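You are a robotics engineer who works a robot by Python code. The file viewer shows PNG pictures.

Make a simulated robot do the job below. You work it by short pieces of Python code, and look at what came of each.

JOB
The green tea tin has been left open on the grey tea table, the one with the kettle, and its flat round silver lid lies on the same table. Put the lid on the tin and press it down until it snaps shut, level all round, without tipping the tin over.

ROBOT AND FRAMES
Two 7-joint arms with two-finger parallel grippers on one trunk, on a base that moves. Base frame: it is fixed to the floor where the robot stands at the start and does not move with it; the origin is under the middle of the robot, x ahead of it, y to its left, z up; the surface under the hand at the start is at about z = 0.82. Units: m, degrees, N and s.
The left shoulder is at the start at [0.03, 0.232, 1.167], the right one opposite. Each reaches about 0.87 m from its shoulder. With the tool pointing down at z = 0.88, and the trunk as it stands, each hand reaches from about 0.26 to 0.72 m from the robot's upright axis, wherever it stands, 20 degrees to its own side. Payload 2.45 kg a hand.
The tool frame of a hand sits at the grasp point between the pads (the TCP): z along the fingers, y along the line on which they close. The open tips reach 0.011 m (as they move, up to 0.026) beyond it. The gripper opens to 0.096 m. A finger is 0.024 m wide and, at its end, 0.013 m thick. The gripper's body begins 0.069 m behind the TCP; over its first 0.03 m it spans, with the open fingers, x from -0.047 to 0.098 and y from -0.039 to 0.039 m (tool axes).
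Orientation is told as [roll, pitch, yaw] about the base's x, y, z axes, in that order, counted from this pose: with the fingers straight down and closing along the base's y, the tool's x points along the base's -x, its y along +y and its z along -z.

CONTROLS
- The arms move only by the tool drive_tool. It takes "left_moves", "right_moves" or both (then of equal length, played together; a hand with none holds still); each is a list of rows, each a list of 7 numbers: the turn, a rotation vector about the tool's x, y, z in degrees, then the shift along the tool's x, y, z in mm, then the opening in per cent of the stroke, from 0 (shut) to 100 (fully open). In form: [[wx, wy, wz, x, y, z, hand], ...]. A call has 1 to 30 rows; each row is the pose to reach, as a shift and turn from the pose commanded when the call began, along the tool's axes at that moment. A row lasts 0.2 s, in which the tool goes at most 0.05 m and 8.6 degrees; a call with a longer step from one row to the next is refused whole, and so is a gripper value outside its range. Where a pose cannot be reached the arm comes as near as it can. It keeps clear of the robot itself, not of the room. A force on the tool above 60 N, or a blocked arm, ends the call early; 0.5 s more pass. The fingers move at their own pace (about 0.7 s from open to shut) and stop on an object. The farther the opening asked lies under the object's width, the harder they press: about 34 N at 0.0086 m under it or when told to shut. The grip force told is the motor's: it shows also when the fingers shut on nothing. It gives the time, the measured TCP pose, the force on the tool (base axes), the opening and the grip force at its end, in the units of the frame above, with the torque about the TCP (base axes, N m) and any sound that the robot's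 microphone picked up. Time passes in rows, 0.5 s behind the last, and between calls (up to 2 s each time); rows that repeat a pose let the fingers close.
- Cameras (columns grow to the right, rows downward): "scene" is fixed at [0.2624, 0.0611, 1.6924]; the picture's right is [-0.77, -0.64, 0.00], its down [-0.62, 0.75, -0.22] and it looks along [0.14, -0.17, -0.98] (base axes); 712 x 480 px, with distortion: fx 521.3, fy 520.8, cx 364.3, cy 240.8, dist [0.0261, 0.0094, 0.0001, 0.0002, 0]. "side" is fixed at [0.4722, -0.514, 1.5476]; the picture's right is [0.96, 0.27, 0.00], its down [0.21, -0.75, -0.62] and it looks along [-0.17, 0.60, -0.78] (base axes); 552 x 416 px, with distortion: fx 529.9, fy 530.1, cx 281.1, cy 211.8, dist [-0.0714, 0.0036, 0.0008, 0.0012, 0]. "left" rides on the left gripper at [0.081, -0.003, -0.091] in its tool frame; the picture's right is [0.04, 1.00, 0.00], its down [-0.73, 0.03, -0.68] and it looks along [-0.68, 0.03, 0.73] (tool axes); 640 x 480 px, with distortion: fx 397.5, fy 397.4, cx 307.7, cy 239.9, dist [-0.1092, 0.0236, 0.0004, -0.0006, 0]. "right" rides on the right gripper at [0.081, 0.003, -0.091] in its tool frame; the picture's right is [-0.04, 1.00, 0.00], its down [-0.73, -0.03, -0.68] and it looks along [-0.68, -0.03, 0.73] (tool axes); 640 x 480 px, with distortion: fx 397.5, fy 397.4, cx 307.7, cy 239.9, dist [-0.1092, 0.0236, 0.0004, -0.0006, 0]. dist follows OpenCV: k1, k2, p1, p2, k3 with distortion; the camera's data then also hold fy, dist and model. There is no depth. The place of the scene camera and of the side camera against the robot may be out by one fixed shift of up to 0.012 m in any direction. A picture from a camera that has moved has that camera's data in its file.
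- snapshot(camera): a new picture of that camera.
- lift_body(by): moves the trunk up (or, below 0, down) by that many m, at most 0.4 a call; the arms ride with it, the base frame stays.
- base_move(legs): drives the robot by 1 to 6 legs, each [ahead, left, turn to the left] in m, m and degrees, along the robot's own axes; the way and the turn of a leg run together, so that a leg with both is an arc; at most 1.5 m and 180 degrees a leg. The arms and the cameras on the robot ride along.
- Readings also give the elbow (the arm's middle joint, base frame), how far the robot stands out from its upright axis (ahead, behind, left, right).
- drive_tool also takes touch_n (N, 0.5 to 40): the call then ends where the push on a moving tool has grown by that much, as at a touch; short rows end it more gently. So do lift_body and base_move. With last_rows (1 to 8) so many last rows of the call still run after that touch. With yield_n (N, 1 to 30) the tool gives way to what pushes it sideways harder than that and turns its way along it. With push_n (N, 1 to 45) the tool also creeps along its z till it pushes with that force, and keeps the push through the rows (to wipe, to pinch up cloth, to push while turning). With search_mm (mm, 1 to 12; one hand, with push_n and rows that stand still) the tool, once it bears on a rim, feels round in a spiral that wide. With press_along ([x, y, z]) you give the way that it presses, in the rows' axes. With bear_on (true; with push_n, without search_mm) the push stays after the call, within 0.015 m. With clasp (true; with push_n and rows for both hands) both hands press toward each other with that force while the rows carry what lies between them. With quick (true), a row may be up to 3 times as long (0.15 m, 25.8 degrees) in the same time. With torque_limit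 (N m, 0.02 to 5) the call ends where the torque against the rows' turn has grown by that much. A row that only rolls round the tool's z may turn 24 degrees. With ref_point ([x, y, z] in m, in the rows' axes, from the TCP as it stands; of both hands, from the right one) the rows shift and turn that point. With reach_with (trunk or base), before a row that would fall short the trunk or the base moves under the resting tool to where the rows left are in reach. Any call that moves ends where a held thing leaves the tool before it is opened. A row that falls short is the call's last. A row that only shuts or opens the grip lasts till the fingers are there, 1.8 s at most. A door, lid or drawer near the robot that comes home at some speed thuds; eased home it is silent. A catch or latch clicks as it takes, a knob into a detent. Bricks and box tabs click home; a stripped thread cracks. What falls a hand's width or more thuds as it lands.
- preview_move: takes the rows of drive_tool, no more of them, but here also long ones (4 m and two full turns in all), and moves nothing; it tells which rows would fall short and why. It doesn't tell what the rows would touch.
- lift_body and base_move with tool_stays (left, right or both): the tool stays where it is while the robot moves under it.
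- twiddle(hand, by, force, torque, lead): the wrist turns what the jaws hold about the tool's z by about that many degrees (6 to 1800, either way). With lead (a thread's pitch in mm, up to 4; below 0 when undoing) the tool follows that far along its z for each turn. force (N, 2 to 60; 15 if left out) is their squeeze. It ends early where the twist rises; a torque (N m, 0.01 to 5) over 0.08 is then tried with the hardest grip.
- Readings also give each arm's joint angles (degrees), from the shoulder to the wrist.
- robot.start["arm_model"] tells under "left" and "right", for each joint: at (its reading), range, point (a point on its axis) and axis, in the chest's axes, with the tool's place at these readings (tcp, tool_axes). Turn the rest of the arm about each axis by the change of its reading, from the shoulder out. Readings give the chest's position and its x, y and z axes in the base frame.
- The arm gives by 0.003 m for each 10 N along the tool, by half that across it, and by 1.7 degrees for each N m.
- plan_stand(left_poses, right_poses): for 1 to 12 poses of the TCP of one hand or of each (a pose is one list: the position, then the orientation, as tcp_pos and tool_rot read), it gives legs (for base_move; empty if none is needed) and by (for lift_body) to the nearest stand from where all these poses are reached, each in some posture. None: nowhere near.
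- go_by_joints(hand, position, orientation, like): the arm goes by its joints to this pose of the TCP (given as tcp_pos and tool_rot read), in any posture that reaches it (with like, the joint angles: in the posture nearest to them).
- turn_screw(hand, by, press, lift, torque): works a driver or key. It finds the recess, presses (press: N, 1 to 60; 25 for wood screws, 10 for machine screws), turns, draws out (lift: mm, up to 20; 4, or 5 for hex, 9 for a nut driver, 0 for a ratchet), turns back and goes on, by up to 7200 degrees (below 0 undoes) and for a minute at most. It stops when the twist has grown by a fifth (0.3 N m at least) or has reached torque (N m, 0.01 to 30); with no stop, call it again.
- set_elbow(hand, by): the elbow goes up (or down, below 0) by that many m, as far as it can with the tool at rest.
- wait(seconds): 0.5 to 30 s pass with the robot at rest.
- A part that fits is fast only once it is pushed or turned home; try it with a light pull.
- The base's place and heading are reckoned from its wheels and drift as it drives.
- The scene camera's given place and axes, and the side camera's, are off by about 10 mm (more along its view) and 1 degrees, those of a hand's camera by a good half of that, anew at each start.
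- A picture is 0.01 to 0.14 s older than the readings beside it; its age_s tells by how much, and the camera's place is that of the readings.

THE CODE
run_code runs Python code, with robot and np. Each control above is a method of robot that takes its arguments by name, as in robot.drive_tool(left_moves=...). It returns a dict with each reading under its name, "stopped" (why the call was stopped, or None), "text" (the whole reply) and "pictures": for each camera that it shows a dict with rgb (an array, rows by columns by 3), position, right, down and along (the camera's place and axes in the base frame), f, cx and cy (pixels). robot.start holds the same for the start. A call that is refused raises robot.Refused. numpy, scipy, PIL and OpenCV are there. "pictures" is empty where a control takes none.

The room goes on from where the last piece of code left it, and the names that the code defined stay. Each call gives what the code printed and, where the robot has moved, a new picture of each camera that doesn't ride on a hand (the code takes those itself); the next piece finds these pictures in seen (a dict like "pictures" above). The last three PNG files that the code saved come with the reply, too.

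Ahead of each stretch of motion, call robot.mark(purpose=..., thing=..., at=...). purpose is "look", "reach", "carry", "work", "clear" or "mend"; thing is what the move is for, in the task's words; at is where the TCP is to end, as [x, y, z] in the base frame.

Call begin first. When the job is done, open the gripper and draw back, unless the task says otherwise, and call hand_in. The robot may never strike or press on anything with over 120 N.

Request:
begin()

```text
The code runs in /workdir/runs/start0.
t: 0.0
left_tcp_pos: [0.4871, 0.033, 1.0774]
left_tool_rot: [0.1, 0.0, 0.0]
left_ft_force: [-0.5, 0.1, 0.4]
left_wrist_torque: [0.01, -0.02, -0.03]
left_width: 0.0962
left_grip_force: 0.0
left_joint angles: [94.6, 18.4, -72.3, 90.8, -88.2, 108.1, -107.1]
left_elbow: [0.3658, 0.3143, 1.1866]
right_tcp_pos: [0.3616, -0.271, 1.0843]
right_tool_rot: [0.0, 0.2, 0.0]
right_ft_force: [0.0, 0.2, 0.3]
right_wrist_torque: [0.0, -0.03, 0.01]
right_width: 0.0961
right_grip_force: 0.0
right_joint angles: [82.8, 60.5, -53.4, 126.4, -76.9, 115.2, -112.8]
right_elbow: [0.2211, -0.5197, 1.1522]
trunk travel left (down, up): [-0.335, 0.232]
robot x, y, heading: [0.0007, 0.0025, -0.2]
stands out: [0.534, 0.276, 0.383, 0.598]
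chest position: [0.0154, -0.0005, 1.168]
chest axes: [[0.9985, 0.0001, -0.054], [0.0, 1.0, 0.0017], [0.054, -0.0017, 0.9985]]
at 0 s; pictures: scene, side
```

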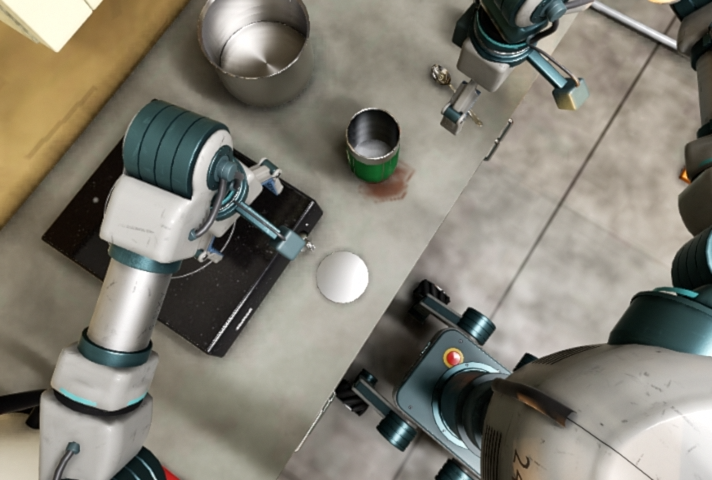

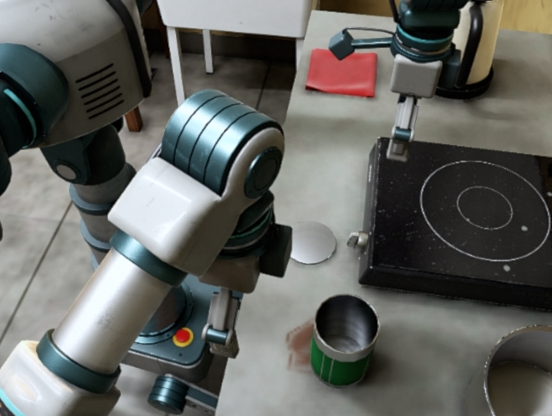

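```python
import cv2
from PIL import Image
print(robot.start.keys())
P={}
for c in ['scene','side','left','right']:
    r=robot.snapshot(camera=c)
    p=r['pictures'][c]; P[c]=p
    print(c,{k:v for k,v in p.items() if k!='rgb'})
def save(img,name,box=None,s=1):
    im=Image.fromarray(np.asarray(img).astype(np.uint8))
    if box: im=im.crop(box)
    if s!=1: im=im.resize((int(im.width*s),int(im.height*s)),Image.BICUBIC)
    im.save(name)
save(P['left']['rgb'],'l.png',s=1.5);save(P['right']['rgb'],'r.png',s=1.5)
save(P['scene']['rgb'],'s.png',(280,90,440,320),5)
```

```text
dict_keys(['stopped', 'text', 't', 'left_tcp_pos', 'left_tool_rot', 'left_ft_force', 'left_wrist_torque', 'left_width', 'left_grip_force', 'left_joint angles', 'left_elbow', 'right_tcp_pos', 'right_tool_rot', 'right_ft_force', 'right_wrist_torque', 'right_width', 'right_grip_force', 'right_joint angles', 'right_elbow', 'trunk travel left (down, up)', 'robot x, y, heading', 'stands out', 'chest position', 'chest axes', 'pictures', 'arm_model'])
scene {'position': array([0.2624, 0.0611, 1.6924]), 'right': array([-0.7709, -0.6369,  0.    ]), 'down': array([-0.6211,  0.7518, -0.2215]), 'along': array([ 0.1411, -0.1707, -0.9752]), 'f': 521.3, 'cx': 364.3, 'cy': 240.8, 'fy': 520.8, 'dist': array([0.0261, 0.0094, 0.0001, 0.0002, 0.    ]), 'model': 'radial', 'age_s': 0.076}
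side {'position': array([ 0.4722, -0.514 ,  1.5476]), 'right': array([0.9628, 0.2702, 0.    ]), 'down': array([ 0.2109, -0.7517, -0.6249]), 'along': array([-0.1688,  0.6017, -0.7807]), 'f': 529.9, 'cx': 281.1, 'cy': 211.8, 'fy': 530.1, 'dist': array([-0.0714,  0.0036,  0.0008,  0.0012,  0.    ]), 'model': 'radial', 'age_s': 0.076}
left {'position': array([0.4057, 0.0308, 1.1665]), 'right': array([-4.150e-02,  9.991e-01,  6.000e-04]), 'down': array([0.7344, 0.0301, 0.6781]), 'along': array([ 0.6775,  0.0285, -0.735 ]), 'f': 397.5, 'cx': 307.7, 'cy': 239.9, 'fy': 397.4, 'dist': array([-0.1092,  0.0236,  0.0004, -0.0006,  0.    ]), 'model': 'radial', 'age_s': 0.087}
right {'position': array([ 0.2813, -0.2689,  1.1736]), 'right': array([3.890e-02, 9.992e-01, 8.000e-04]), 'down': array([ 0.7342, -0.0291,  0.6783]), 'along': array([ 0.6778, -0.0257, -0.7348]), 'f': 397.5, 'cx': 307.7, 'cy': 239.9, 'fy': 397.4, 'dist': array([-0.1092,  0.0236,  0.0004, -0.0006,  0.    ]), 'model': 'radial', 'age_s': 0.074}
at 0 s; pictures: l.png, r.png, s.png
```

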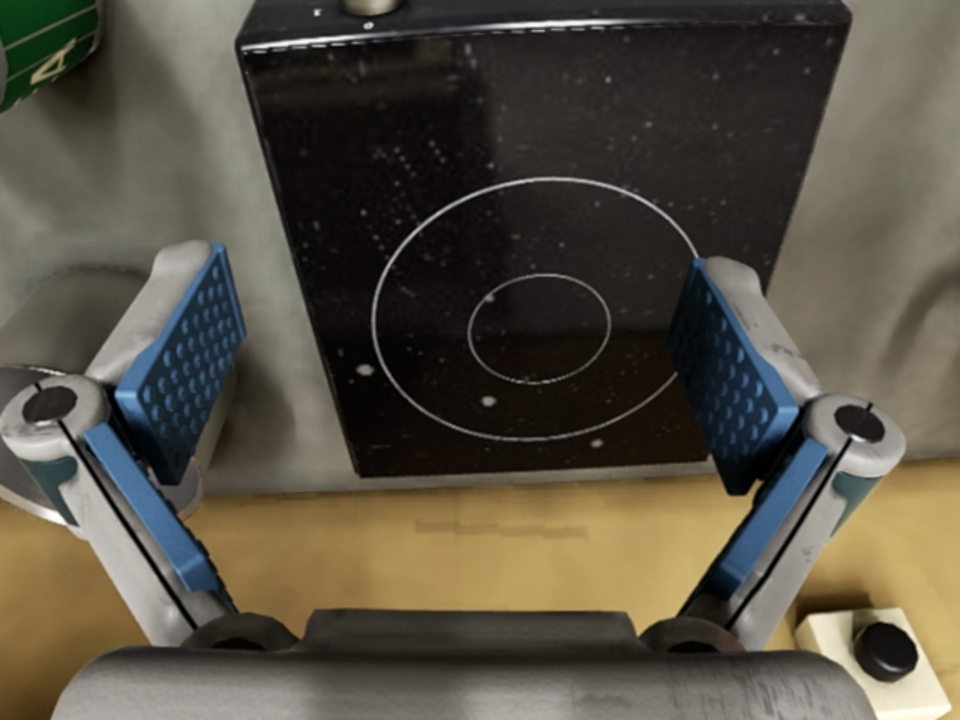

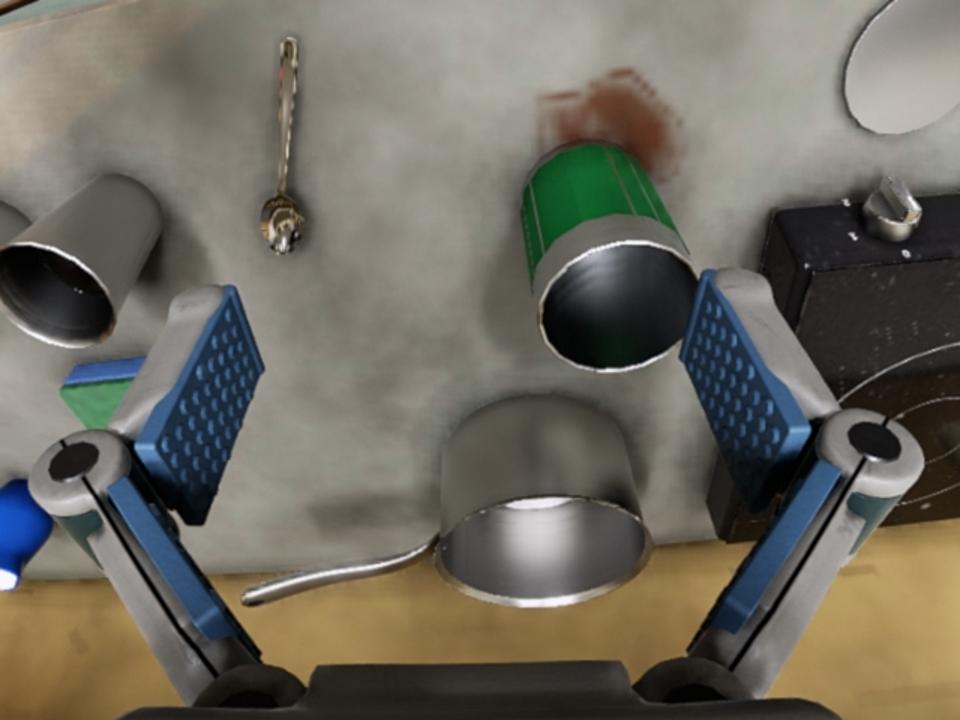

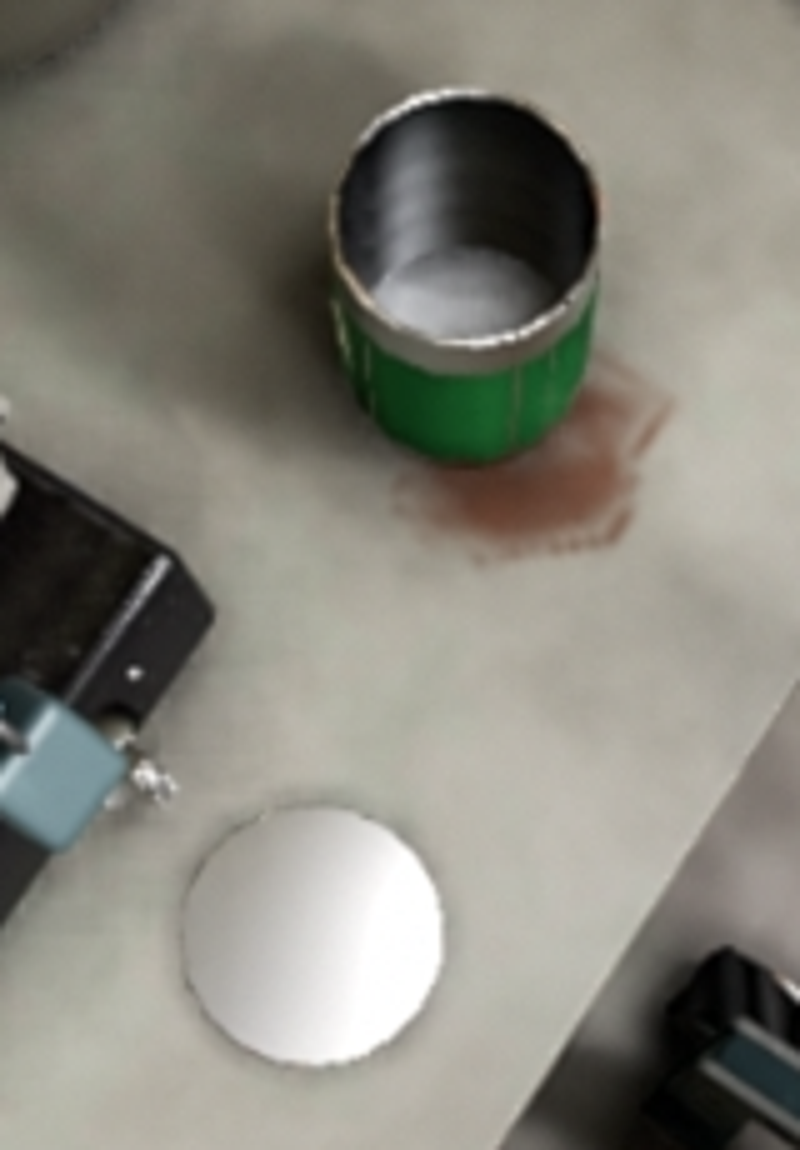

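```python
save(P['side']['rgb'],'a.png',(270,205,400,400),6)
save(P['right']['rgb'],'b.png',(330,80,490,260),6)
save(P['right']['rgb'],'c.png',(540,0,640,170),6)
```

```text
at 0 s; pictures: a.png, b.png, c.png
```

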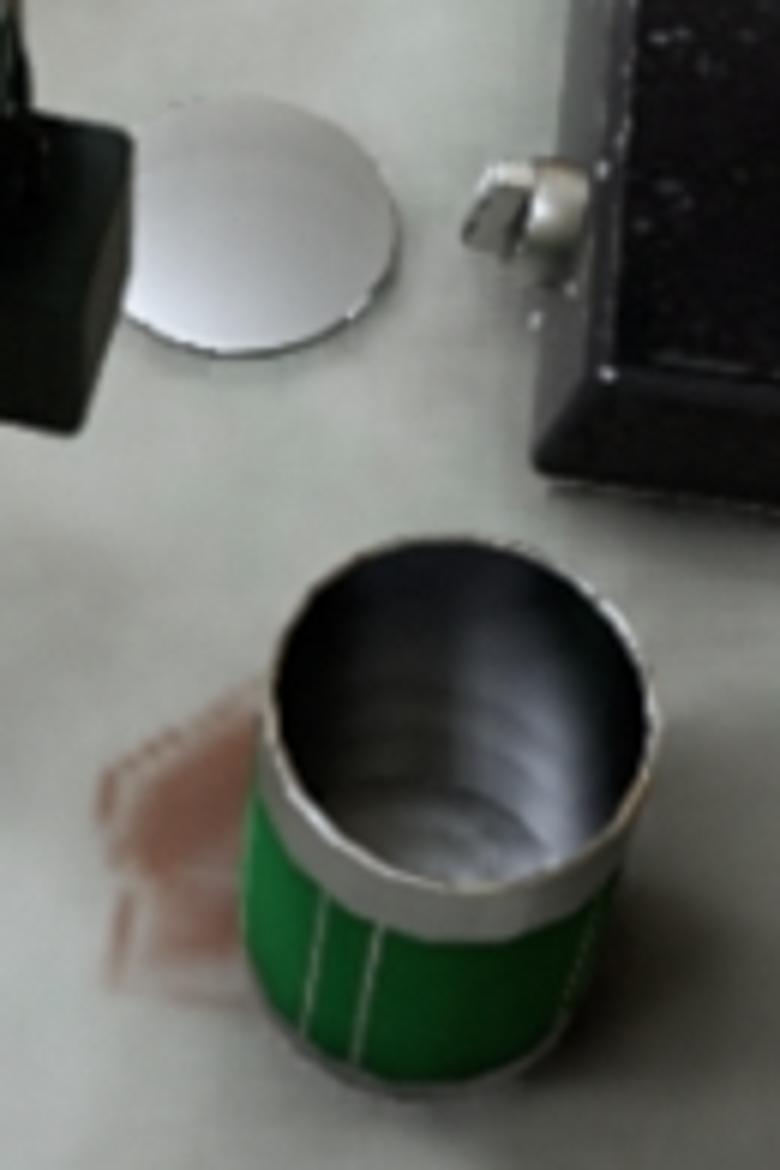

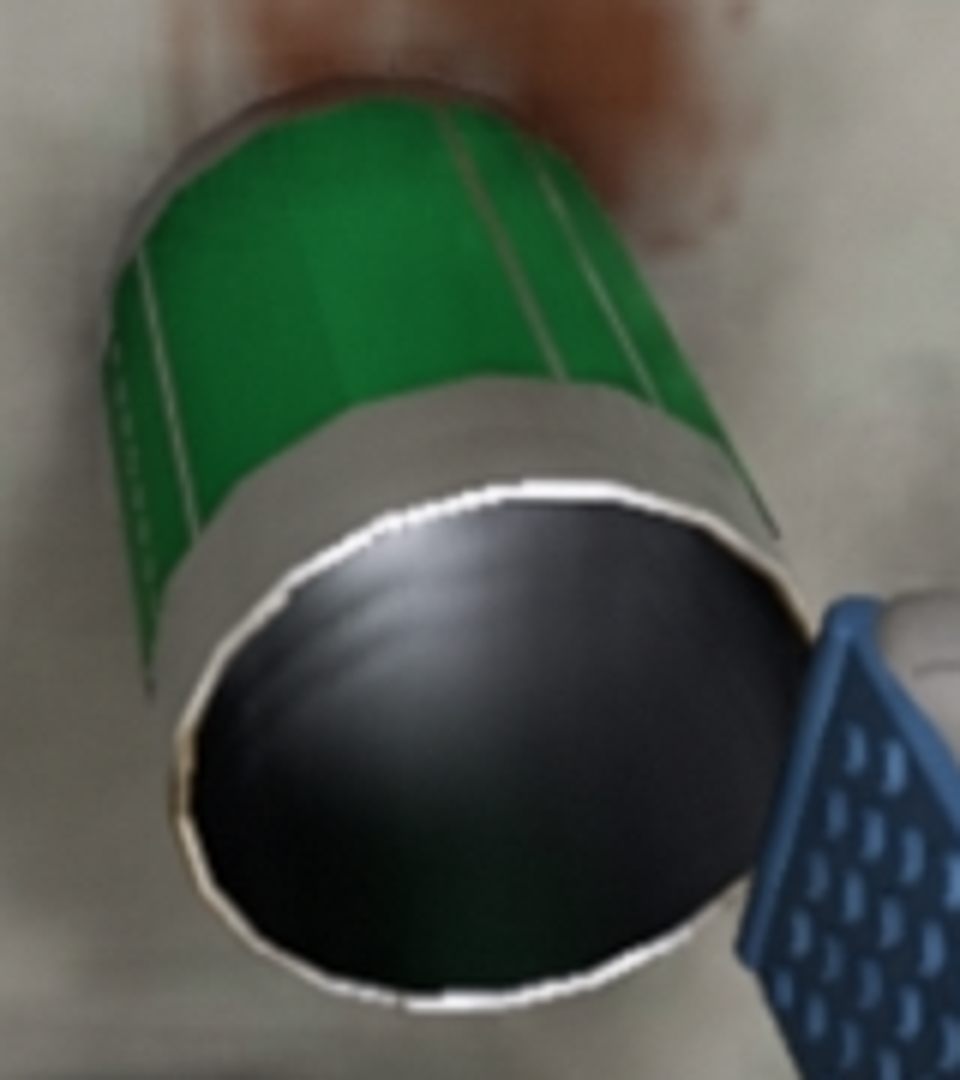

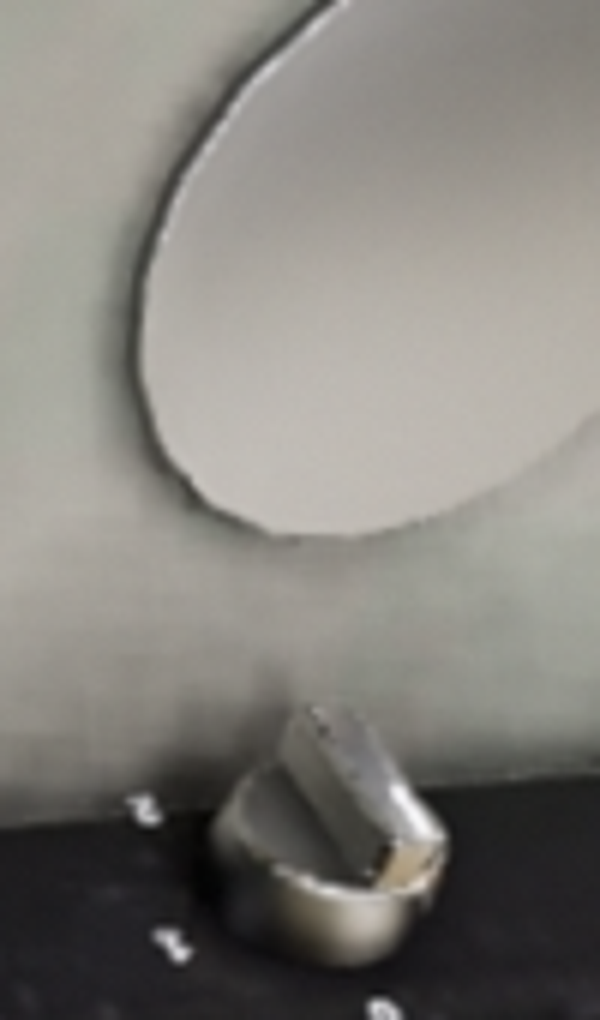

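```python
from scipy.optimize import least_squares
from scipy.spatial.transform import Rotation as Rot
def K(p): return np.array([[p['f'],0,p['cx']],[0,p['fy'],p['cy']],[0,0,1.]])
def Rc(p):
    M=np.array([p['right'],p['down'],p['along']]);u,_,v=np.linalg.svd(M);return u@v
def rays(p,uv):
    uv=np.array(uv,float).reshape(-1,1,2)
    n=cv2.undistortPointsIter(uv,K(p),np.array(p['dist']),None,None,(3,100,1e-9)).reshape(-1,2)
    d=np.c_[n,np.ones(len(n))]@Rc(p)
    return d/np.linalg.norm(d,axis=1)[:,None]
def onz(p,uv,z):
    d=rays(p,uv);o=np.array(p['position']);return o+d*((z-o[2])/d[:,2])[:,None]
def proj(p,X):
    X=(np.array(X,float).reshape(-1,3)-p['position'])@Rc(p).T
    return cv2.projectPoints(X,np.zeros(3),np.zeros(3),K(p),np.array(p['dist']))[0].reshape(-1,2)
def circ(X):
    A=np.c_[2*X[:,:2],np.ones(len(X))];s=np.linalg.lstsq(A,(X[:,:2]**2).sum(1),rcond=None)[0]
    r=np.sqrt(s[2]+s[0]**2+s[1]**2);return s[0],s[1],r,np.std(np.linalg.norm(X[:,:2]-s[:2],axis=1))
def un(pts,o,s): return (np.array(pts,float)+0.5)/s-0.5+np.array(o)
tin={'scene':un([(460,88),(400,103),(350,155),(330,220),(345,285),(400,335),(465,350),(530,333),(585,280),(602,215),(580,148),(525,102)],(280,90),5),
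'side':un([(440,535),(350,562),(285,630),(263,710),(285,790),(350,860),(450,893),(550,878),(625,820),(660,730),(630,630),(540,553)],(270,205),6),
'right':un([(560,480),(400,510),(280,580),(200,670),(170,780),(190,880),(260,955),(350,1000),(460,1012),(580,990),(690,940),(790,585),(700,510)],(330,80),6)}
lid={'scene':un([(315,805),(240,828),(190,890),(184,945),(215,1025),(310,1066),(400,1035),(443,940),(420,860),(370,818)],(280,90),5),
'side':un([(240,95),(170,108),(320,115),(375,165),(396,230),(375,295),(320,335),(240,352),(170,342),(130,320)],(270,205),6),
'right':un([(345,0),(245,85),(180,185),(147,280),(142,370),(160,450),(210,505),(275,533),(350,537),(440,515),(520,475),(595,412)],(540,0),6)}
np.set_printoptions(precision=4,suppress=True,linewidth=150)
for nm,D,zs in [('tin',tin,[.90,.91,.92,.93,.94,.95]),('lid',lid,[.81,.82,.83,.84])]:
    for z in zs:
        print(nm,z,*[(c,np.array(circ(onz(P[c],D[c],z)))) for c in D])
```

```text
tin 0.9 ('scene', array([ 0.4815, -0.2255,  0.0452,  0.0007])) ('side', array([ 0.4682, -0.175 ,  0.0443,  0.0005])) ('right', array([ 0.4992, -0.1844,  0.0489,  0.0004]))
tin 0.91 ('scene', array([ 0.4787, -0.2219,  0.0447,  0.0007])) ('side', array([ 0.4683, -0.1802,  0.0436,  0.0005])) ('right', array([ 0.4912, -0.1875,  0.0472,  0.0003]))
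tin 0.92 ('scene', array([ 0.476 , -0.2182,  0.0441,  0.0007])) ('side', array([ 0.4684, -0.1854,  0.043 ,  0.0005])) ('right', array([ 0.4833, -0.1906,  0.0454,  0.0003]))
tin 0.93 ('scene', array([ 0.4732, -0.2146,  0.0435,  0.0007])) ('side', array([ 0.4684, -0.1907,  0.0423,  0.0005])) ('right', array([ 0.4753, -0.1937,  0.0436,  0.0003]))
tin 0.94 ('scene', array([ 0.4704, -0.211 ,  0.0429,  0.0007])) ('side', array([ 0.4685, -0.1959,  0.0416,  0.0005])) ('right', array([ 0.4673, -0.1968,  0.0418,  0.0003]))
tin 0.95 ('scene', array([ 0.4677, -0.2074,  0.0424,  0.0007])) ('side', array([ 0.4686, -0.2011,  0.0409,  0.0005])) ('right', array([ 0.4594, -0.1999,  0.04  ,  0.0003]))
lid 0.81 ('scene', array([ 0.3792, -0.0211,  0.0449,  0.0004])) ('side', array([0.3761, 0.0051, 0.0451, 0.0005])) ('right', array([0.3829, 0.0039, 0.0453, 0.0003]))
lid 0.82 ('scene', array([ 0.3779, -0.0201,  0.0444,  0.0004])) ('side', array([ 0.3774, -0.0019,  0.0445,  0.0005])) ('right', array([ 0.3801, -0.0036,  0.044 ,  0.0002]))
lid 0.83 ('scene', array([ 0.3766, -0.0192,  0.0439,  0.0004])) ('side', array([ 0.3787, -0.009 ,  0.0439,  0.0005])) ('right', array([ 0.3773, -0.0111,  0.0428,  0.0002]))
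lid 0.84 ('scene', array([ 0.3753, -0.0183,  0.0434,  0.0004])) ('side', array([ 0.38  , -0.016 ,  0.0433,  0.0005])) ('right', array([ 0.3745, -0.0186,  0.0415,  0.0002]))
at 0 s; pictures: none, as the robot has not moved
```

```python
save(P['right']['rgb'],'a.png',(70,175,200,365),6)
save(P['right']['rgb'],'b.png',(435,165,565,355),6)
print(robot.start['arm_model'])
for c,uv in [('side',(462,88)),]:
    print(onz(P[c],[uv],0.82))
```

```text
{'left': {'at': [94.58, 18.42, -72.33, 90.84, -88.19, 108.09, -107.06], 'range': [[-66.0, 170.0], [-23.0, 147.0], [-147.0, 147.0], [2.0, 144.0], [-164.0, 164.0], [-115.0, 115.0], [-172.0, 172.0]], 'point': [[0.0152, 0.1634, 0.0008], [0.0152, 0.2344, 0.0007], [0.1125, 0.2669, 0.0088], [0.348, 0.3153, 0.0378], [0.4033, 0.2325, 0.0737], [0.4595, 0.0369, 0.1443], [0.4626, 0.0368, 0.0894]], 'axis': [[-0.0001, -1.0, 0.0017], [-0.0839, 0.0017, 0.9965], [-0.9455, -0.316, -0.0791], [0.1755, -0.2896, -0.9409], [-0.2606, 0.908, -0.3281], [0.9544, 0.2934, 0.054], [-0.0572, 0.0023, 0.9984]], 'slides': [False, False, False, False, False, False, False], 'tcp': [0.4713, 0.0364, -0.0619], 'tool_axes': [[-0.9984, -0.0001, -0.0572], [0.0, 1.0, -0.0023], [0.0572, -0.0023, -0.9984]]}, 'right': {'at': [82.83, 60.55, -53.35, 126.43, -76.93, 115.19, -112.84], 'range': [[-66.0, 170.0], [-23.0, 147.0], [-147.0, 147.0], [2.0, 144.0], [-164.0, 164.0], [-115.0, 115.0], [-172.0, 172.0]], 'point': [[0.0152, -0.1594, 0.0014], [0.0152, -0.2304, 0.0015], [0.0654, -0.3201, -0.0045], [0.2059, -0.5173, -0.003], [0.2648, -0.4468, 0.0497], [0.3351, -0.2669, 0.145], [0.3382, -0.267, 0.0901]], 'axis': [[-0.0001, -1.0, 0.0017], [-0.1208, -0.0017, -0.9927], [0.488, -0.8709, -0.0579], [-0.419, -0.292, 0.8597], [0.3263, 0.8352, 0.4427], [-0.9202, 0.3879, -0.0536], [0.057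, -0.0027, -0.9984]], 'slides': [False, False, False, False, False, False, False], 'tcp': [0.3469, -0.2674, -0.0612], 'tool_axes': [[-0.9984, -0.0002, -0.057], [-0.0001, 1.0, -0.0027], [0.057, -0.0027, -0.9984]]}}
[[0.603  0.4893 0.82  ]]
at 0 s; pictures: a.png, b.png
```

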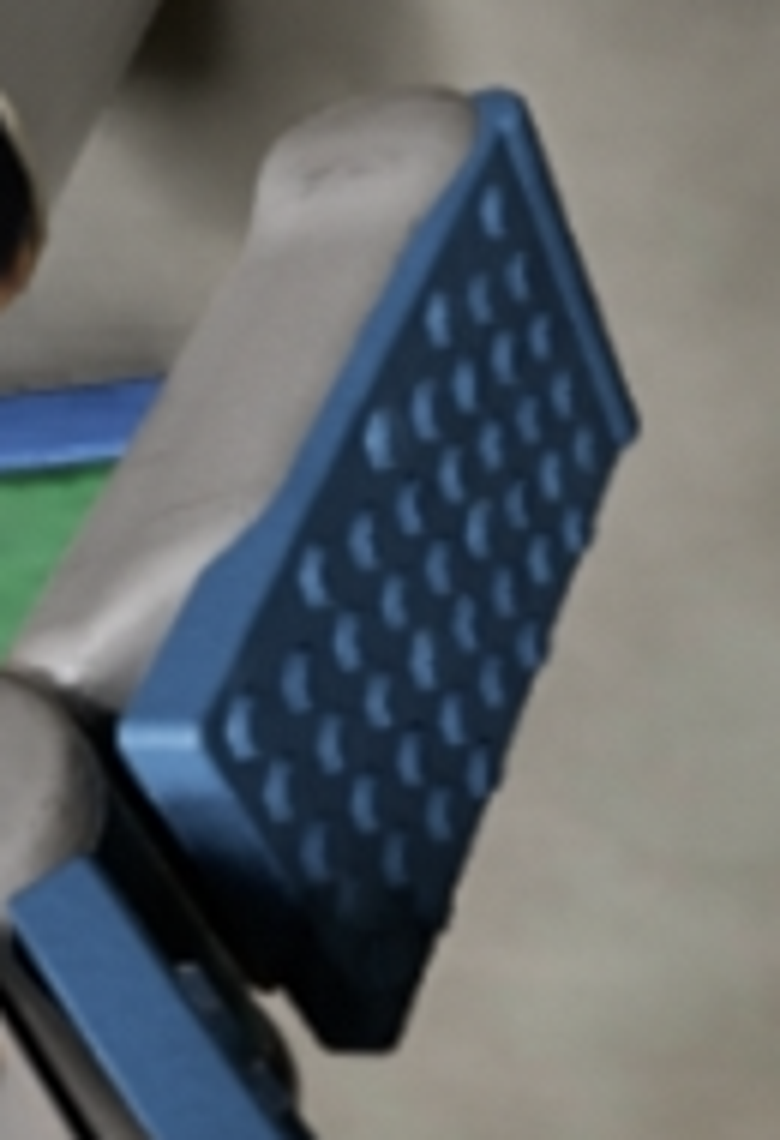

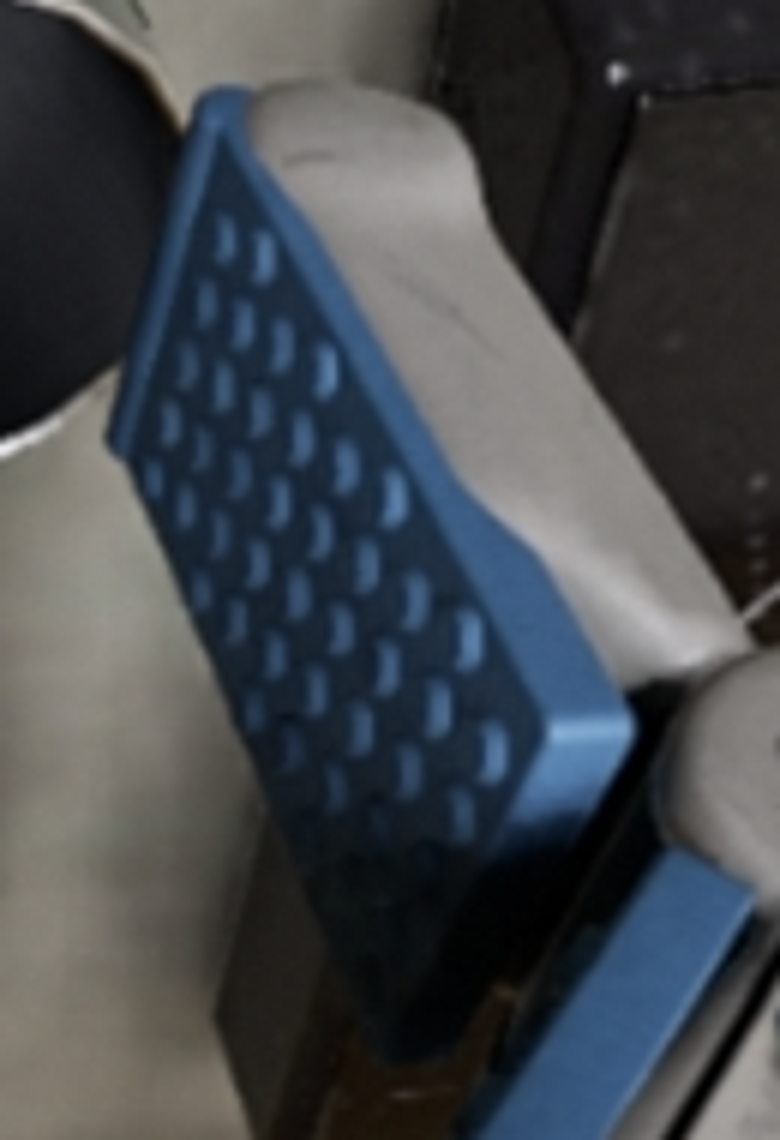

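```python
R0=np.diag([-1.,1,-1])
def Rt(rot): return Rot.from_euler('xyz',rot,degrees=True).as_matrix()@R0
S=robot.start
T0=(np.array(S['right_tcp_pos']),Rt(S['right_tool_rot']))
pr=P['right']
cpos_t=T0[1].T@(pr['position']-T0[0]); cR_t=Rc(pr)@T0[1]
print(cpos_t,cR_t)
fa=un([(518,95),(640,430),(205,738),(398,1050)],(70,175),6)
fb=un([(200,95),(106,445),(548,730),(385,1068)],(435,165),6)
def camt(x):
    R=cR_t@Rot.from_rotvec(x[3:6]).as_matrix().T
    q=dict(pr);q.update(position=cpos_t+x[:3],right=R[0],down=R[1],along=R[2]);return q
def padpts(w,L,g):
    h=0.048
    return np.array([[w,-h,.011],[-w,-h,.011],[w,-h-g,.011-L],[-w,-h-g,.011-L],[w,h,.011],[-w,h,.011],[w,h+g,.011-L],[-w,h+g,.011-L]])
def fres(x):
    return np.r_[(proj(camt(x),padpts(*x[6:9]))-np.r_[fa,fb]).ravel()/0.7,x[:3]/0.004,x[3:6]/0.008,(x[8]-0.001)/0.0007]
s=least_squares(fres,np.r_[np.zeros(6),0.011,0.04,0.001],x_scale=0.001);print(s.x,s.fun)
print(np.sqrt(np.diag(np.linalg.inv(s.jac.T@s.jac))))
xc=s.x.copy()
def camw(x,T):
    q=camt(x);R=Rc(q)@T[1].T
    q.update(position=T[0]+T[1]@q['position'],right=R[0],down=R[1],along=R[2]);return q
for z in [.93,.94,.95]: print(z,np.array(circ(onz(camw(xc,T0),tin['right'],z))))
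for z in [.82,.83,.84]: print(z,np.array(circ(onz(camw(xc,T0),lid['right'],z))))
```

```text
[ 0.0806  0.0021 -0.089 ] [[-0.0389  0.9992 -0.001 ]
 [-0.7318 -0.0291 -0.6809]
 [-0.6804 -0.0257  0.7324]]
[ 0.0007 -0.0005  0.0007  0.0004  0.001  -0.0001  0.0117  0.0419  0.0013] [ 1.1472  1.1291 -0.2604 -0.886  -1.1929 -0.9289  0.5564  1.5365  0.3707  1.3294  0.6816 -1.496   1.1826 -0.4024 -2.2943 -0.2802  0.17   -0.1313
  0.176   0.0504  0.1276 -0.0142  0.4198]
[0.0006 0.0006 0.0005 0.0029 0.0058 0.0034 0.0001 0.0003 0.0002]
0.93 [ 0.4736 -0.1946  0.0434  0.0003]
0.94 [ 0.4657 -0.1977  0.0416  0.0003]
0.95 [ 0.4577 -0.2007  0.0398  0.0003]
0.82 [ 0.3788 -0.0049  0.0439  0.0002]
0.83 [ 0.376  -0.0124  0.0426  0.0002]
0.84 [ 0.3732 -0.0199  0.0414  0.0002]
at 0 s; pictures: none, as the robot has not moved
```

```python
last=S
def pose(h,r=None):
    r=r or last
    return np.array(r[h+'_tcp_pos']),Rt(r[h+'_tool_rot'])
def rows_for(h,pts,rot,op,op0=None):
    p0,Ra=pose(h);n=len(pts)
    rv=Rot.from_matrix(Ra.T@Rt(rot)).as_rotvec(degrees=True) if rot is not None else np.zeros(3)
    return [[*(rv*(i+1)/n),*(Ra.T@(np.array(p)-p0)*1000),op] for i,p in enumerate(pts)]
def ease(n):
    t=np.arange(1,n+1)/n;return (1-np.cos(np.pi*t))/2
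def line(h,to,n):
    p0=pose(h)[0];return [p0+(np.array(to)-p0)*s for s in ease(n)]
def fl(rows): return [[float(v) for v in r] for r in rows]
def show(r,hs=('right',)):
    print('t',r['t'],'stopped',r['stopped'])
    for h in hs: print({k:r[k] for k in r if k.startswith(h)})
Lr=fl(rows_for('left',line('left',[0.46,0.24,1.08],8),None,100))
Rr=fl(rows_for('right',line('right',[0.368,-0.17,1.04],8),[0,0,0],100))
print(robot.preview_move(left_moves=Lr,right_moves=Rr)['text'])
print(robot.plan_stand(right_poses=[[0.377,-0.011,0.835,0,0,0],[0.377,-0.011,0.99,0,0,0],[0.467,-0.198,0.99,0,0,0],[0.467,-0.198,0.94,0,0,0]]))
```

```text
every row is in reach
{'stopped': None, 'text': 'legs: []\nby: 0.1', 'legs': [], 'by': 0.1, 'pictures': {}}
at 0 s; pictures: scene, side
```

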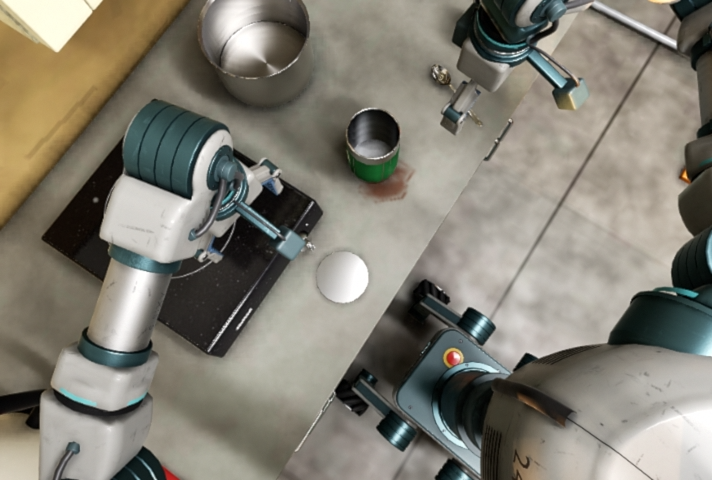

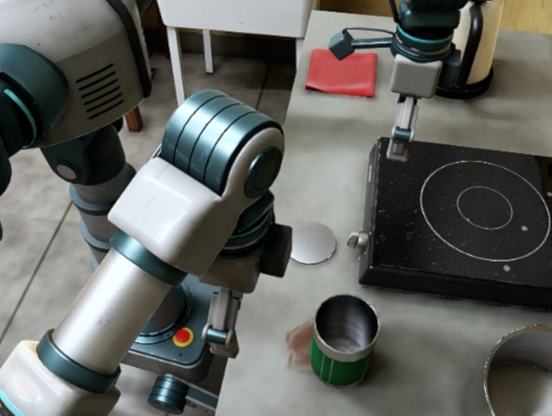

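```python
wp=[[0.368,-0.17,1.04],[0.377,-0.011,0.89],[0.377,-0.011,0.832],[0.39,-0.04,0.98],[0.467,-0.198,0.98],[0.467,-0.198,0.935],[0.45,-0.22,1.05]]
for yaw in [0,15]:
    rr=fl(rows_for('right',wp,None,100))
    for r_ in rr[1:]: r_[2]=-yaw
    print(robot.preview_move(right_moves=rr,left_moves=fl(rows_for('left',[[0.46,0.24,1.08]]*len(wp),None,100)))['text'])
```

```text
every row is in reach
every row is in reach
at 0 s; pictures: scene, side
```

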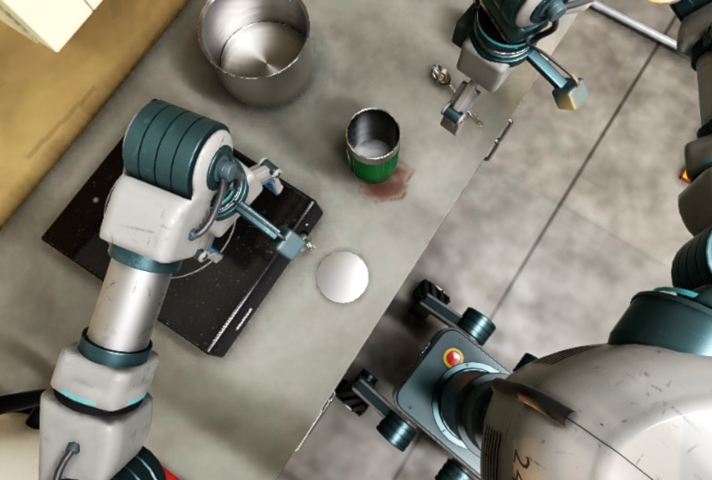

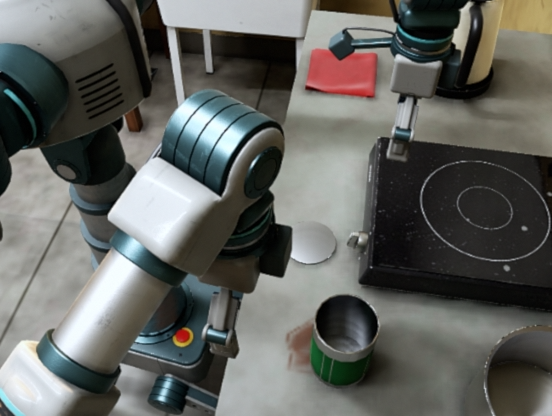

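```python
robot.mark(purpose='reach',thing='flat round silver lid',at=[0.377,-0.011,0.835])
last=robot.drive_tool(left_moves=Lr,right_moves=Rr);show(last,('left','right'))
def snap(c='right'):
    r=robot.snapshot(camera=c);p=r['pictures'][c]
    return p
V1=snap();T1=pose('right')
print({k:v for k,v in V1.items() if k!='rgb'})
print(T1[1].T@(V1['position']-T1[0]))
save(V1['rgb'],'r.png',s=2)
```

```text
t 2.7 stopped None
{'left_tcp_pos': [0.4587, 0.2412, 1.0806], 'left_tool_rot': [0.0, 0.1, 0.0], 'left_ft_force': [0.0, 0.6, -1.0], 'left_wrist_torque': [0.02, -0.03, 0.01], 'left_width': 0.0962, 'left_grip_force': 0.0, 'left_joint angles': [101.3, 51.5, -79.9, 107.2, -79.9, 104.3, -122.5], 'left_elbow': [0.2661, 0.4828, 1.2074], "left joints allow a turn about the tool's z of": [50.0, -300.0]}
{'right_tcp_pos': [0.3686, -0.1673, 1.0403], 'right_tool_rot': [0.0, 0.2, 0.0], 'right_ft_force': [0.5, -0.9, -0.6], 'right_wrist_torque': [0.0, -0.02, 0.02], 'right_width': 0.0961, 'right_grip_force': 0.0, 'right_joint angles': [93.6, 48.0, -74.9, 127.1, -80.2, 102.1, -99.9], 'right_elbow': [0.2836, -0.4684, 1.1778], "right joints allow a turn about the tool's z of": [270.0, -70.0]}
{'position': array([ 0.2875, -0.1665,  1.1312]), 'right': array([ 0.0381,  0.9992, -0.0002]), 'down': array([ 0.7339, -0.0278,  0.6786]), 'along': array([ 0.6781, -0.026 , -0.7345]), 'f': 397.5, 'cx': 307.7, 'cy': 239.9, 'fy': 397.4, 'dist': array([-0.1092,  0.0236,  0.0004, -0.0006,  0.    ]), 'model': 'radial', 'age_s': 0.095}
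[ 0.0814  0.0008 -0.0906]
at 3 s; pictures: scene, side, r.png
```

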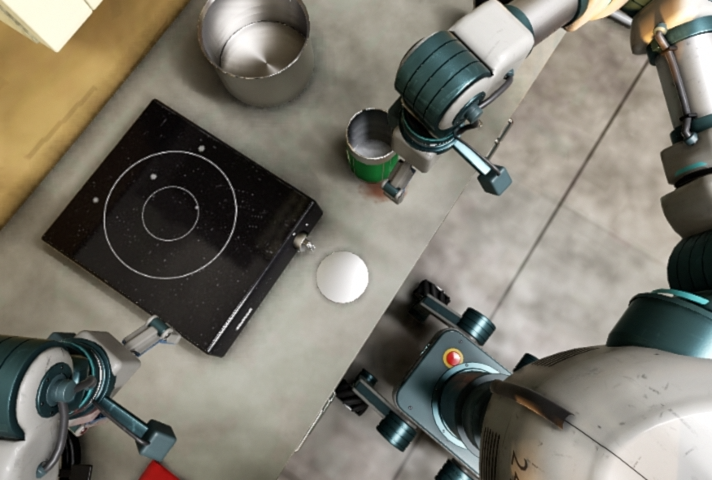

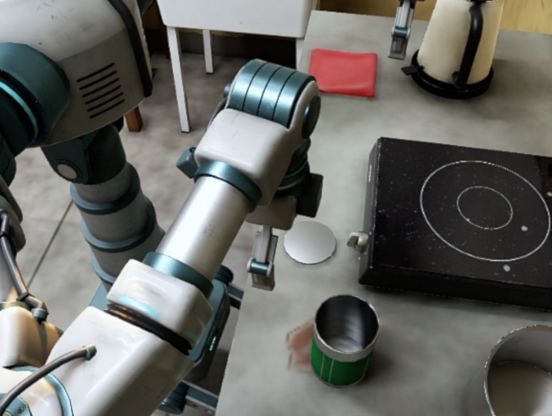

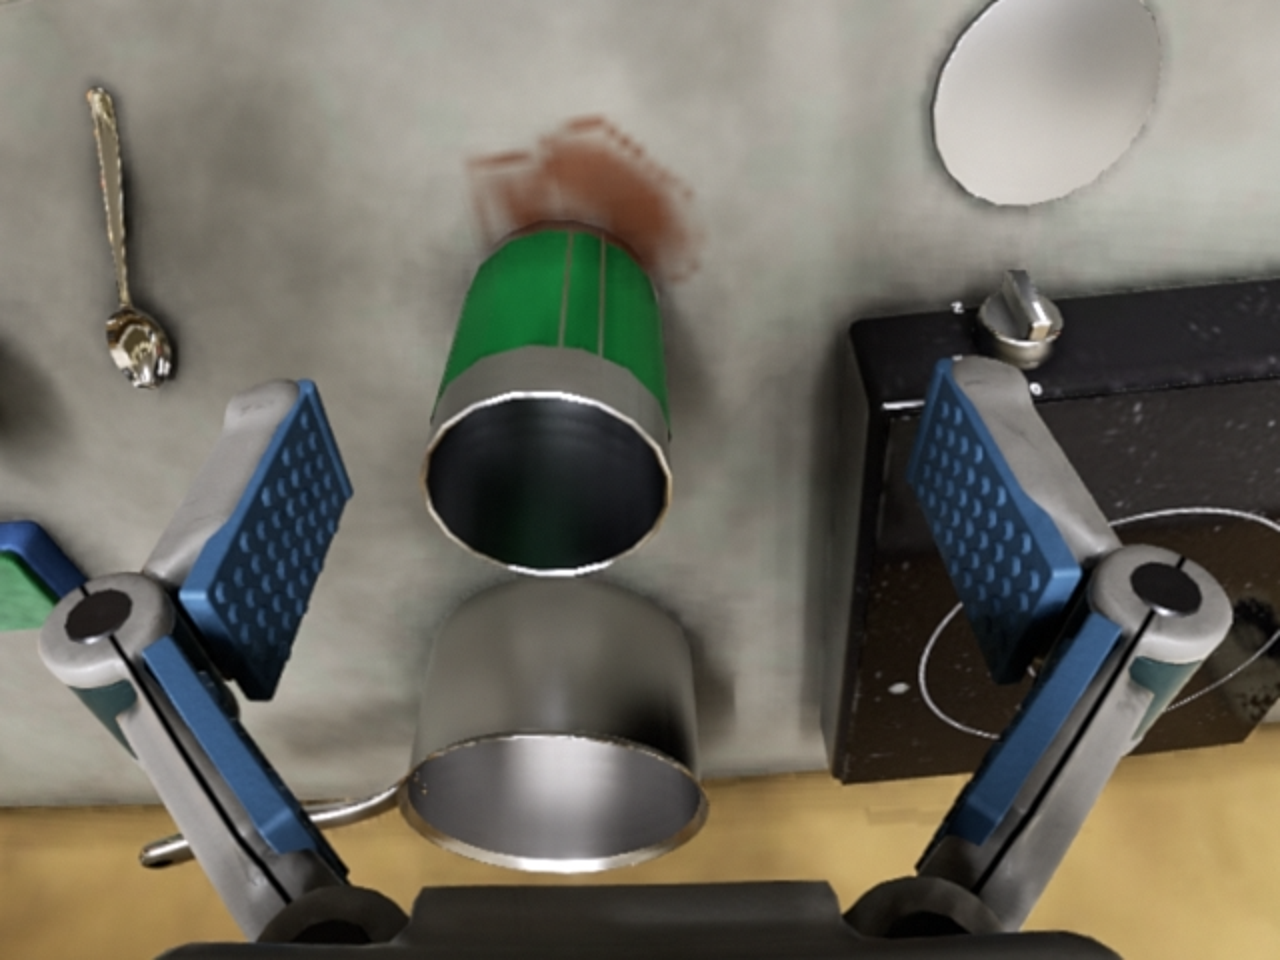

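```python
save(V1['rgb'],'a.png',(200,100,350,300),6)
save(V1['rgb'],'b.png',(455,0,595,120),7)
P['side2']=seen['side']
save(seen['side']['rgb'],'c.png',(275,210,350,275),12)
for i in range(3):
    r=robot.snapshot(camera='right');print(r.keys() if i==0 else '',r['pictures']['right']['position'])
```

```text
dict_keys(['stopped', 'text', 'taken', 'pictures']) [ 0.2875 -0.1665  1.1312]
 [ 0.2875 -0.1665  1.1312]
 [ 0.2875 -0.1665  1.1312]
at 3 s; pictures: a.png, b.png, c.png
```

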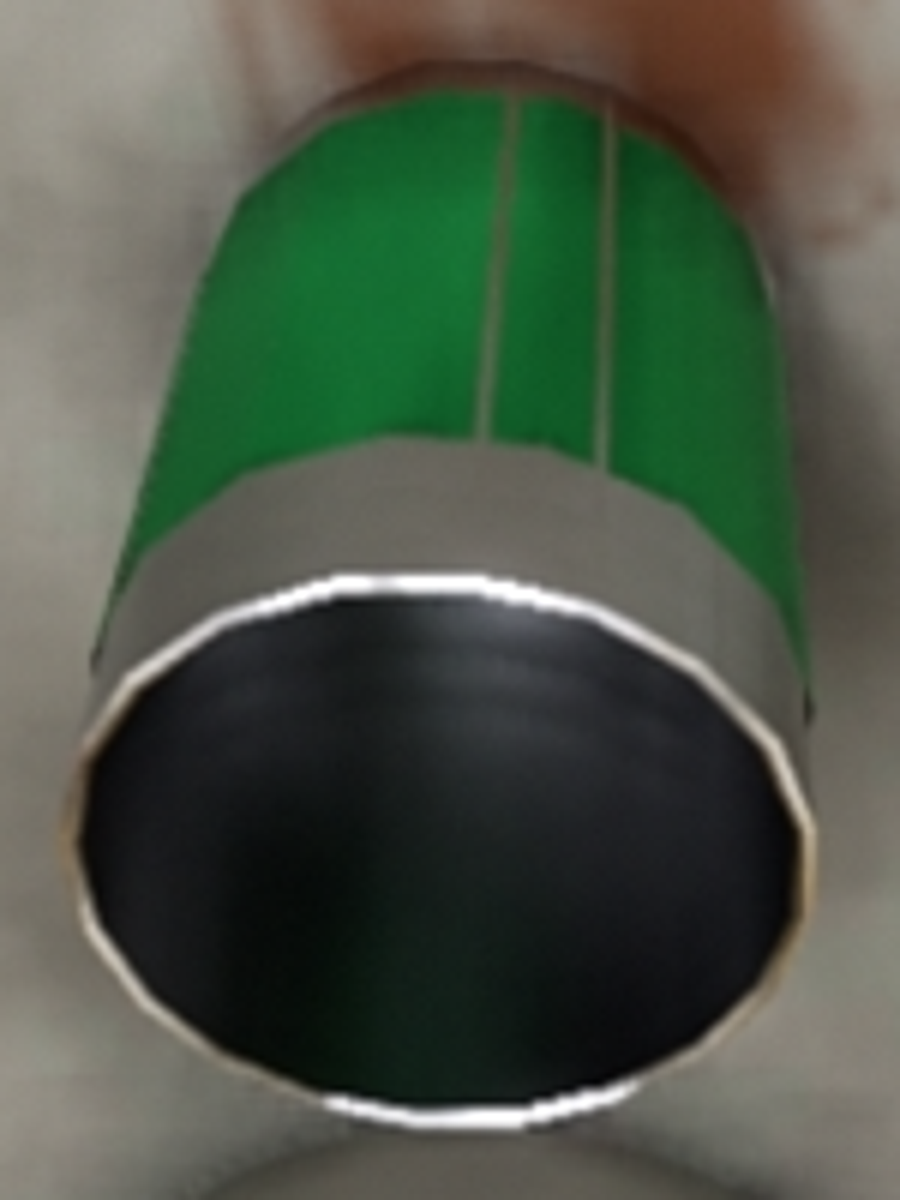

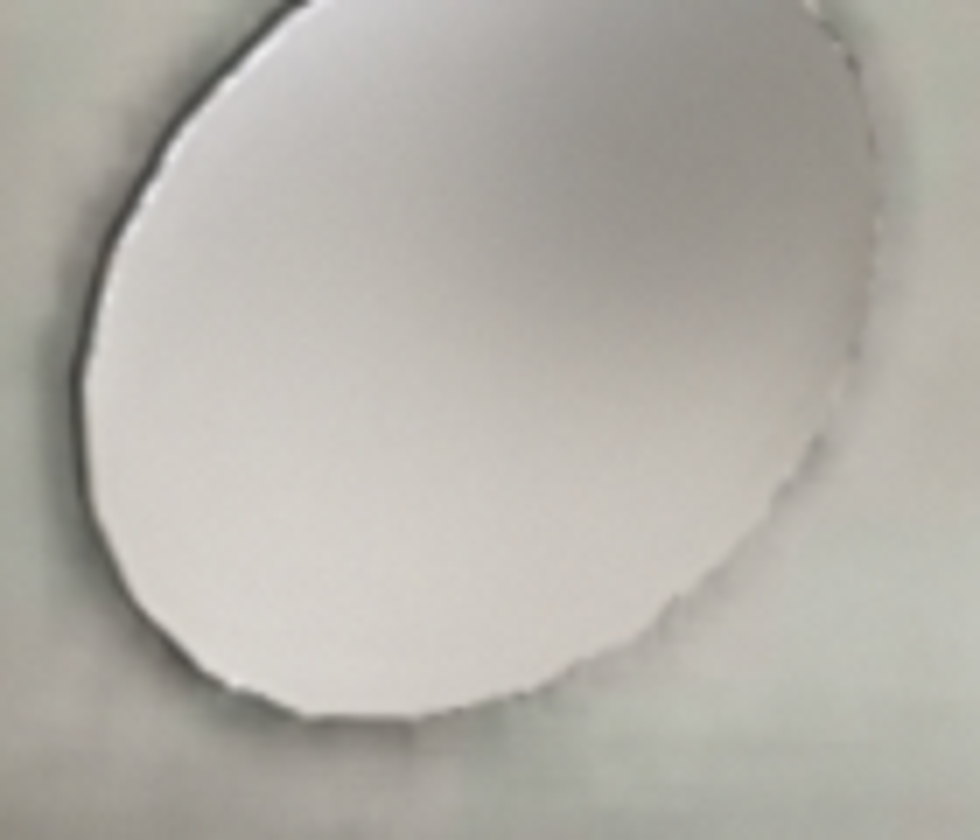

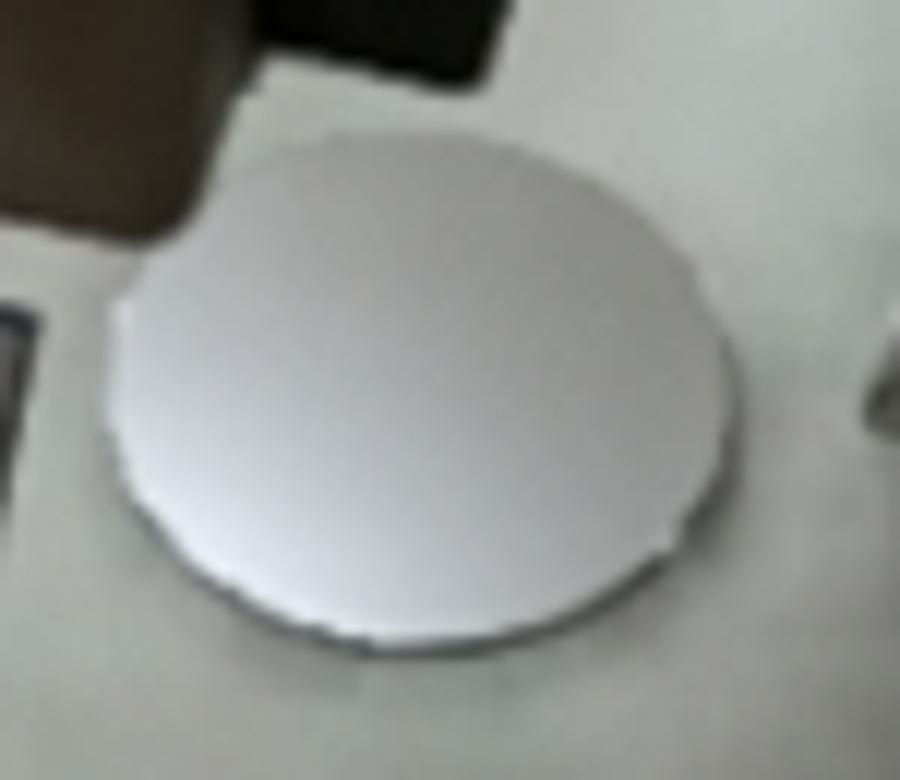

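```python
tin1=un([(410,572),(280,595),(175,645),(100,722),(64,815),(72,905),(115,985),(180,1045),(270,1090),(365,1122),(470,1131),(580,1114),(675,1075),(750,1020),(800,945),(818,865),(800,780),(742,700),(650,632),(545,588)],(200,100),6)
lid1=un([(305,3),(225,78),(160,165),(105,275),(85,390),(95,510),(145,610),(220,678),(305,713),(410,717),(530,688),(640,632),(735,550),(815,445),(860,330),(878,210),(866,90),(815,8)],(455,0),7)
base1=un([(470,60),(400,68),(335,103),(560,73),(630,102)],(200,100),6)
V0=P['right']
for z in [.93,.935,.94,.945,.95]: print(z,np.array(circ(onz(V0,tin['right'],z))),np.array(circ(onz(V1,tin1,z))))
for z in [.815,.82,.825,.83,.835,.84]: print(z,np.array(circ(onz(V0,lid['right'],z))),np.array(circ(onz(V1,lid1,z))))
def ortho(p,z,x0,x1,y0,y1,res=0.0005):
    xs=np.arange(x0,x1,res);ys=np.arange(y0,y1,res)
    X,Y=np.meshgrid(xs,ys,indexing='ij')
    uv=proj(p,np.c_[X.ravel(),Y.ravel(),np.full(X.size,z)]).reshape(*X.shape,2).astype(np.float32)
    return cv2.remap(np.asarray(p['rgb']).astype(np.uint8),uv[...,0],uv[...,1],cv2.INTER_CUBIC)
for z in [.805,.81,.815,.82,.825,.83]:
    a=ortho(V0,z,.36,.425,-.25,-.12).astype(np.float32);b=ortho(V1,z,.36,.425,-.25,-.12).astype(np.float32)
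    a=a[...,0]-a[...,1];b=b[...,0]-b[...,1]
    m=cv2.matchTemplate(a,b[16:-16,16:-16],cv2.TM_CCOEFF_NORMED);_,mx,_,lc=cv2.minMaxLoc(m)
    print(z,mx,(np.array(lc)-16)*.5, np.linalg.norm(onz(V1,base1,z)[:,:2]-[0.467,-0.197],axis=1))
```

```text
0.93 [ 0.4753 -0.1937  0.0436  0.0003] [ 0.4787 -0.1983  0.0442  0.0003]
0.935 [ 0.4713 -0.1952  0.0427  0.0003] [ 0.4739 -0.1975  0.0431  0.0003]
0.94 [ 0.4673 -0.1968  0.0418  0.0003] [ 0.4692 -0.1967  0.042   0.0003]
0.945 [ 0.4634 -0.1983  0.0409  0.0003] [ 0.4644 -0.1959  0.0409  0.0003]
0.95 [ 0.4594 -0.1999  0.04    0.0003] [ 0.4597 -0.1951  0.0398  0.0003]
0.815 [0.3815 0.0002 0.0447 0.0003] [ 0.3825 -0.0018  0.0448  0.0002]
0.82 [ 0.3801 -0.0036  0.044   0.0002] [ 0.381  -0.0044  0.0441  0.0002]
0.825 [ 0.3787 -0.0073  0.0434  0.0002] [ 0.3795 -0.007   0.0434  0.0002]
0.83 [ 0.3773 -0.0111  0.0428  0.0002] [ 0.378  -0.0096  0.0427  0.0002]
0.835 [ 0.3759 -0.0148  0.0422  0.0002] [ 0.3765 -0.0122  0.0419  0.0002]
0.84 [ 0.3745 -0.0186  0.0415  0.0002] [ 0.375  -0.0149  0.0412  0.0002]
0.805 0.9934104084968567 [ 5.  -1.5] [0.0329 0.034  0.0344 0.0326 0.0335]
0.81 0.9936131238937378 [ 3.5 -1.5] [0.0351 0.0359 0.0358 0.0348 0.0354]
0.815 0.9941136837005615 [ 2. -1.] [0.0374 0.0379 0.0373 0.0371 0.0374]
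0.82 0.9944208860397339 [ 0.5 -1. ] [0.0396 0.04   0.039  0.0393 0.0394]
0.825 0.9946449995040894 [-1. -1.] [0.0419 0.042  0.0407 0.0416 0.0414]
0.83 0.9945766925811768 [-2.5 -1. ] [0.0441 0.0441 0.0424 0.0438 0.0435]
at 3 s; pictures: none, as the robot has not moved
```

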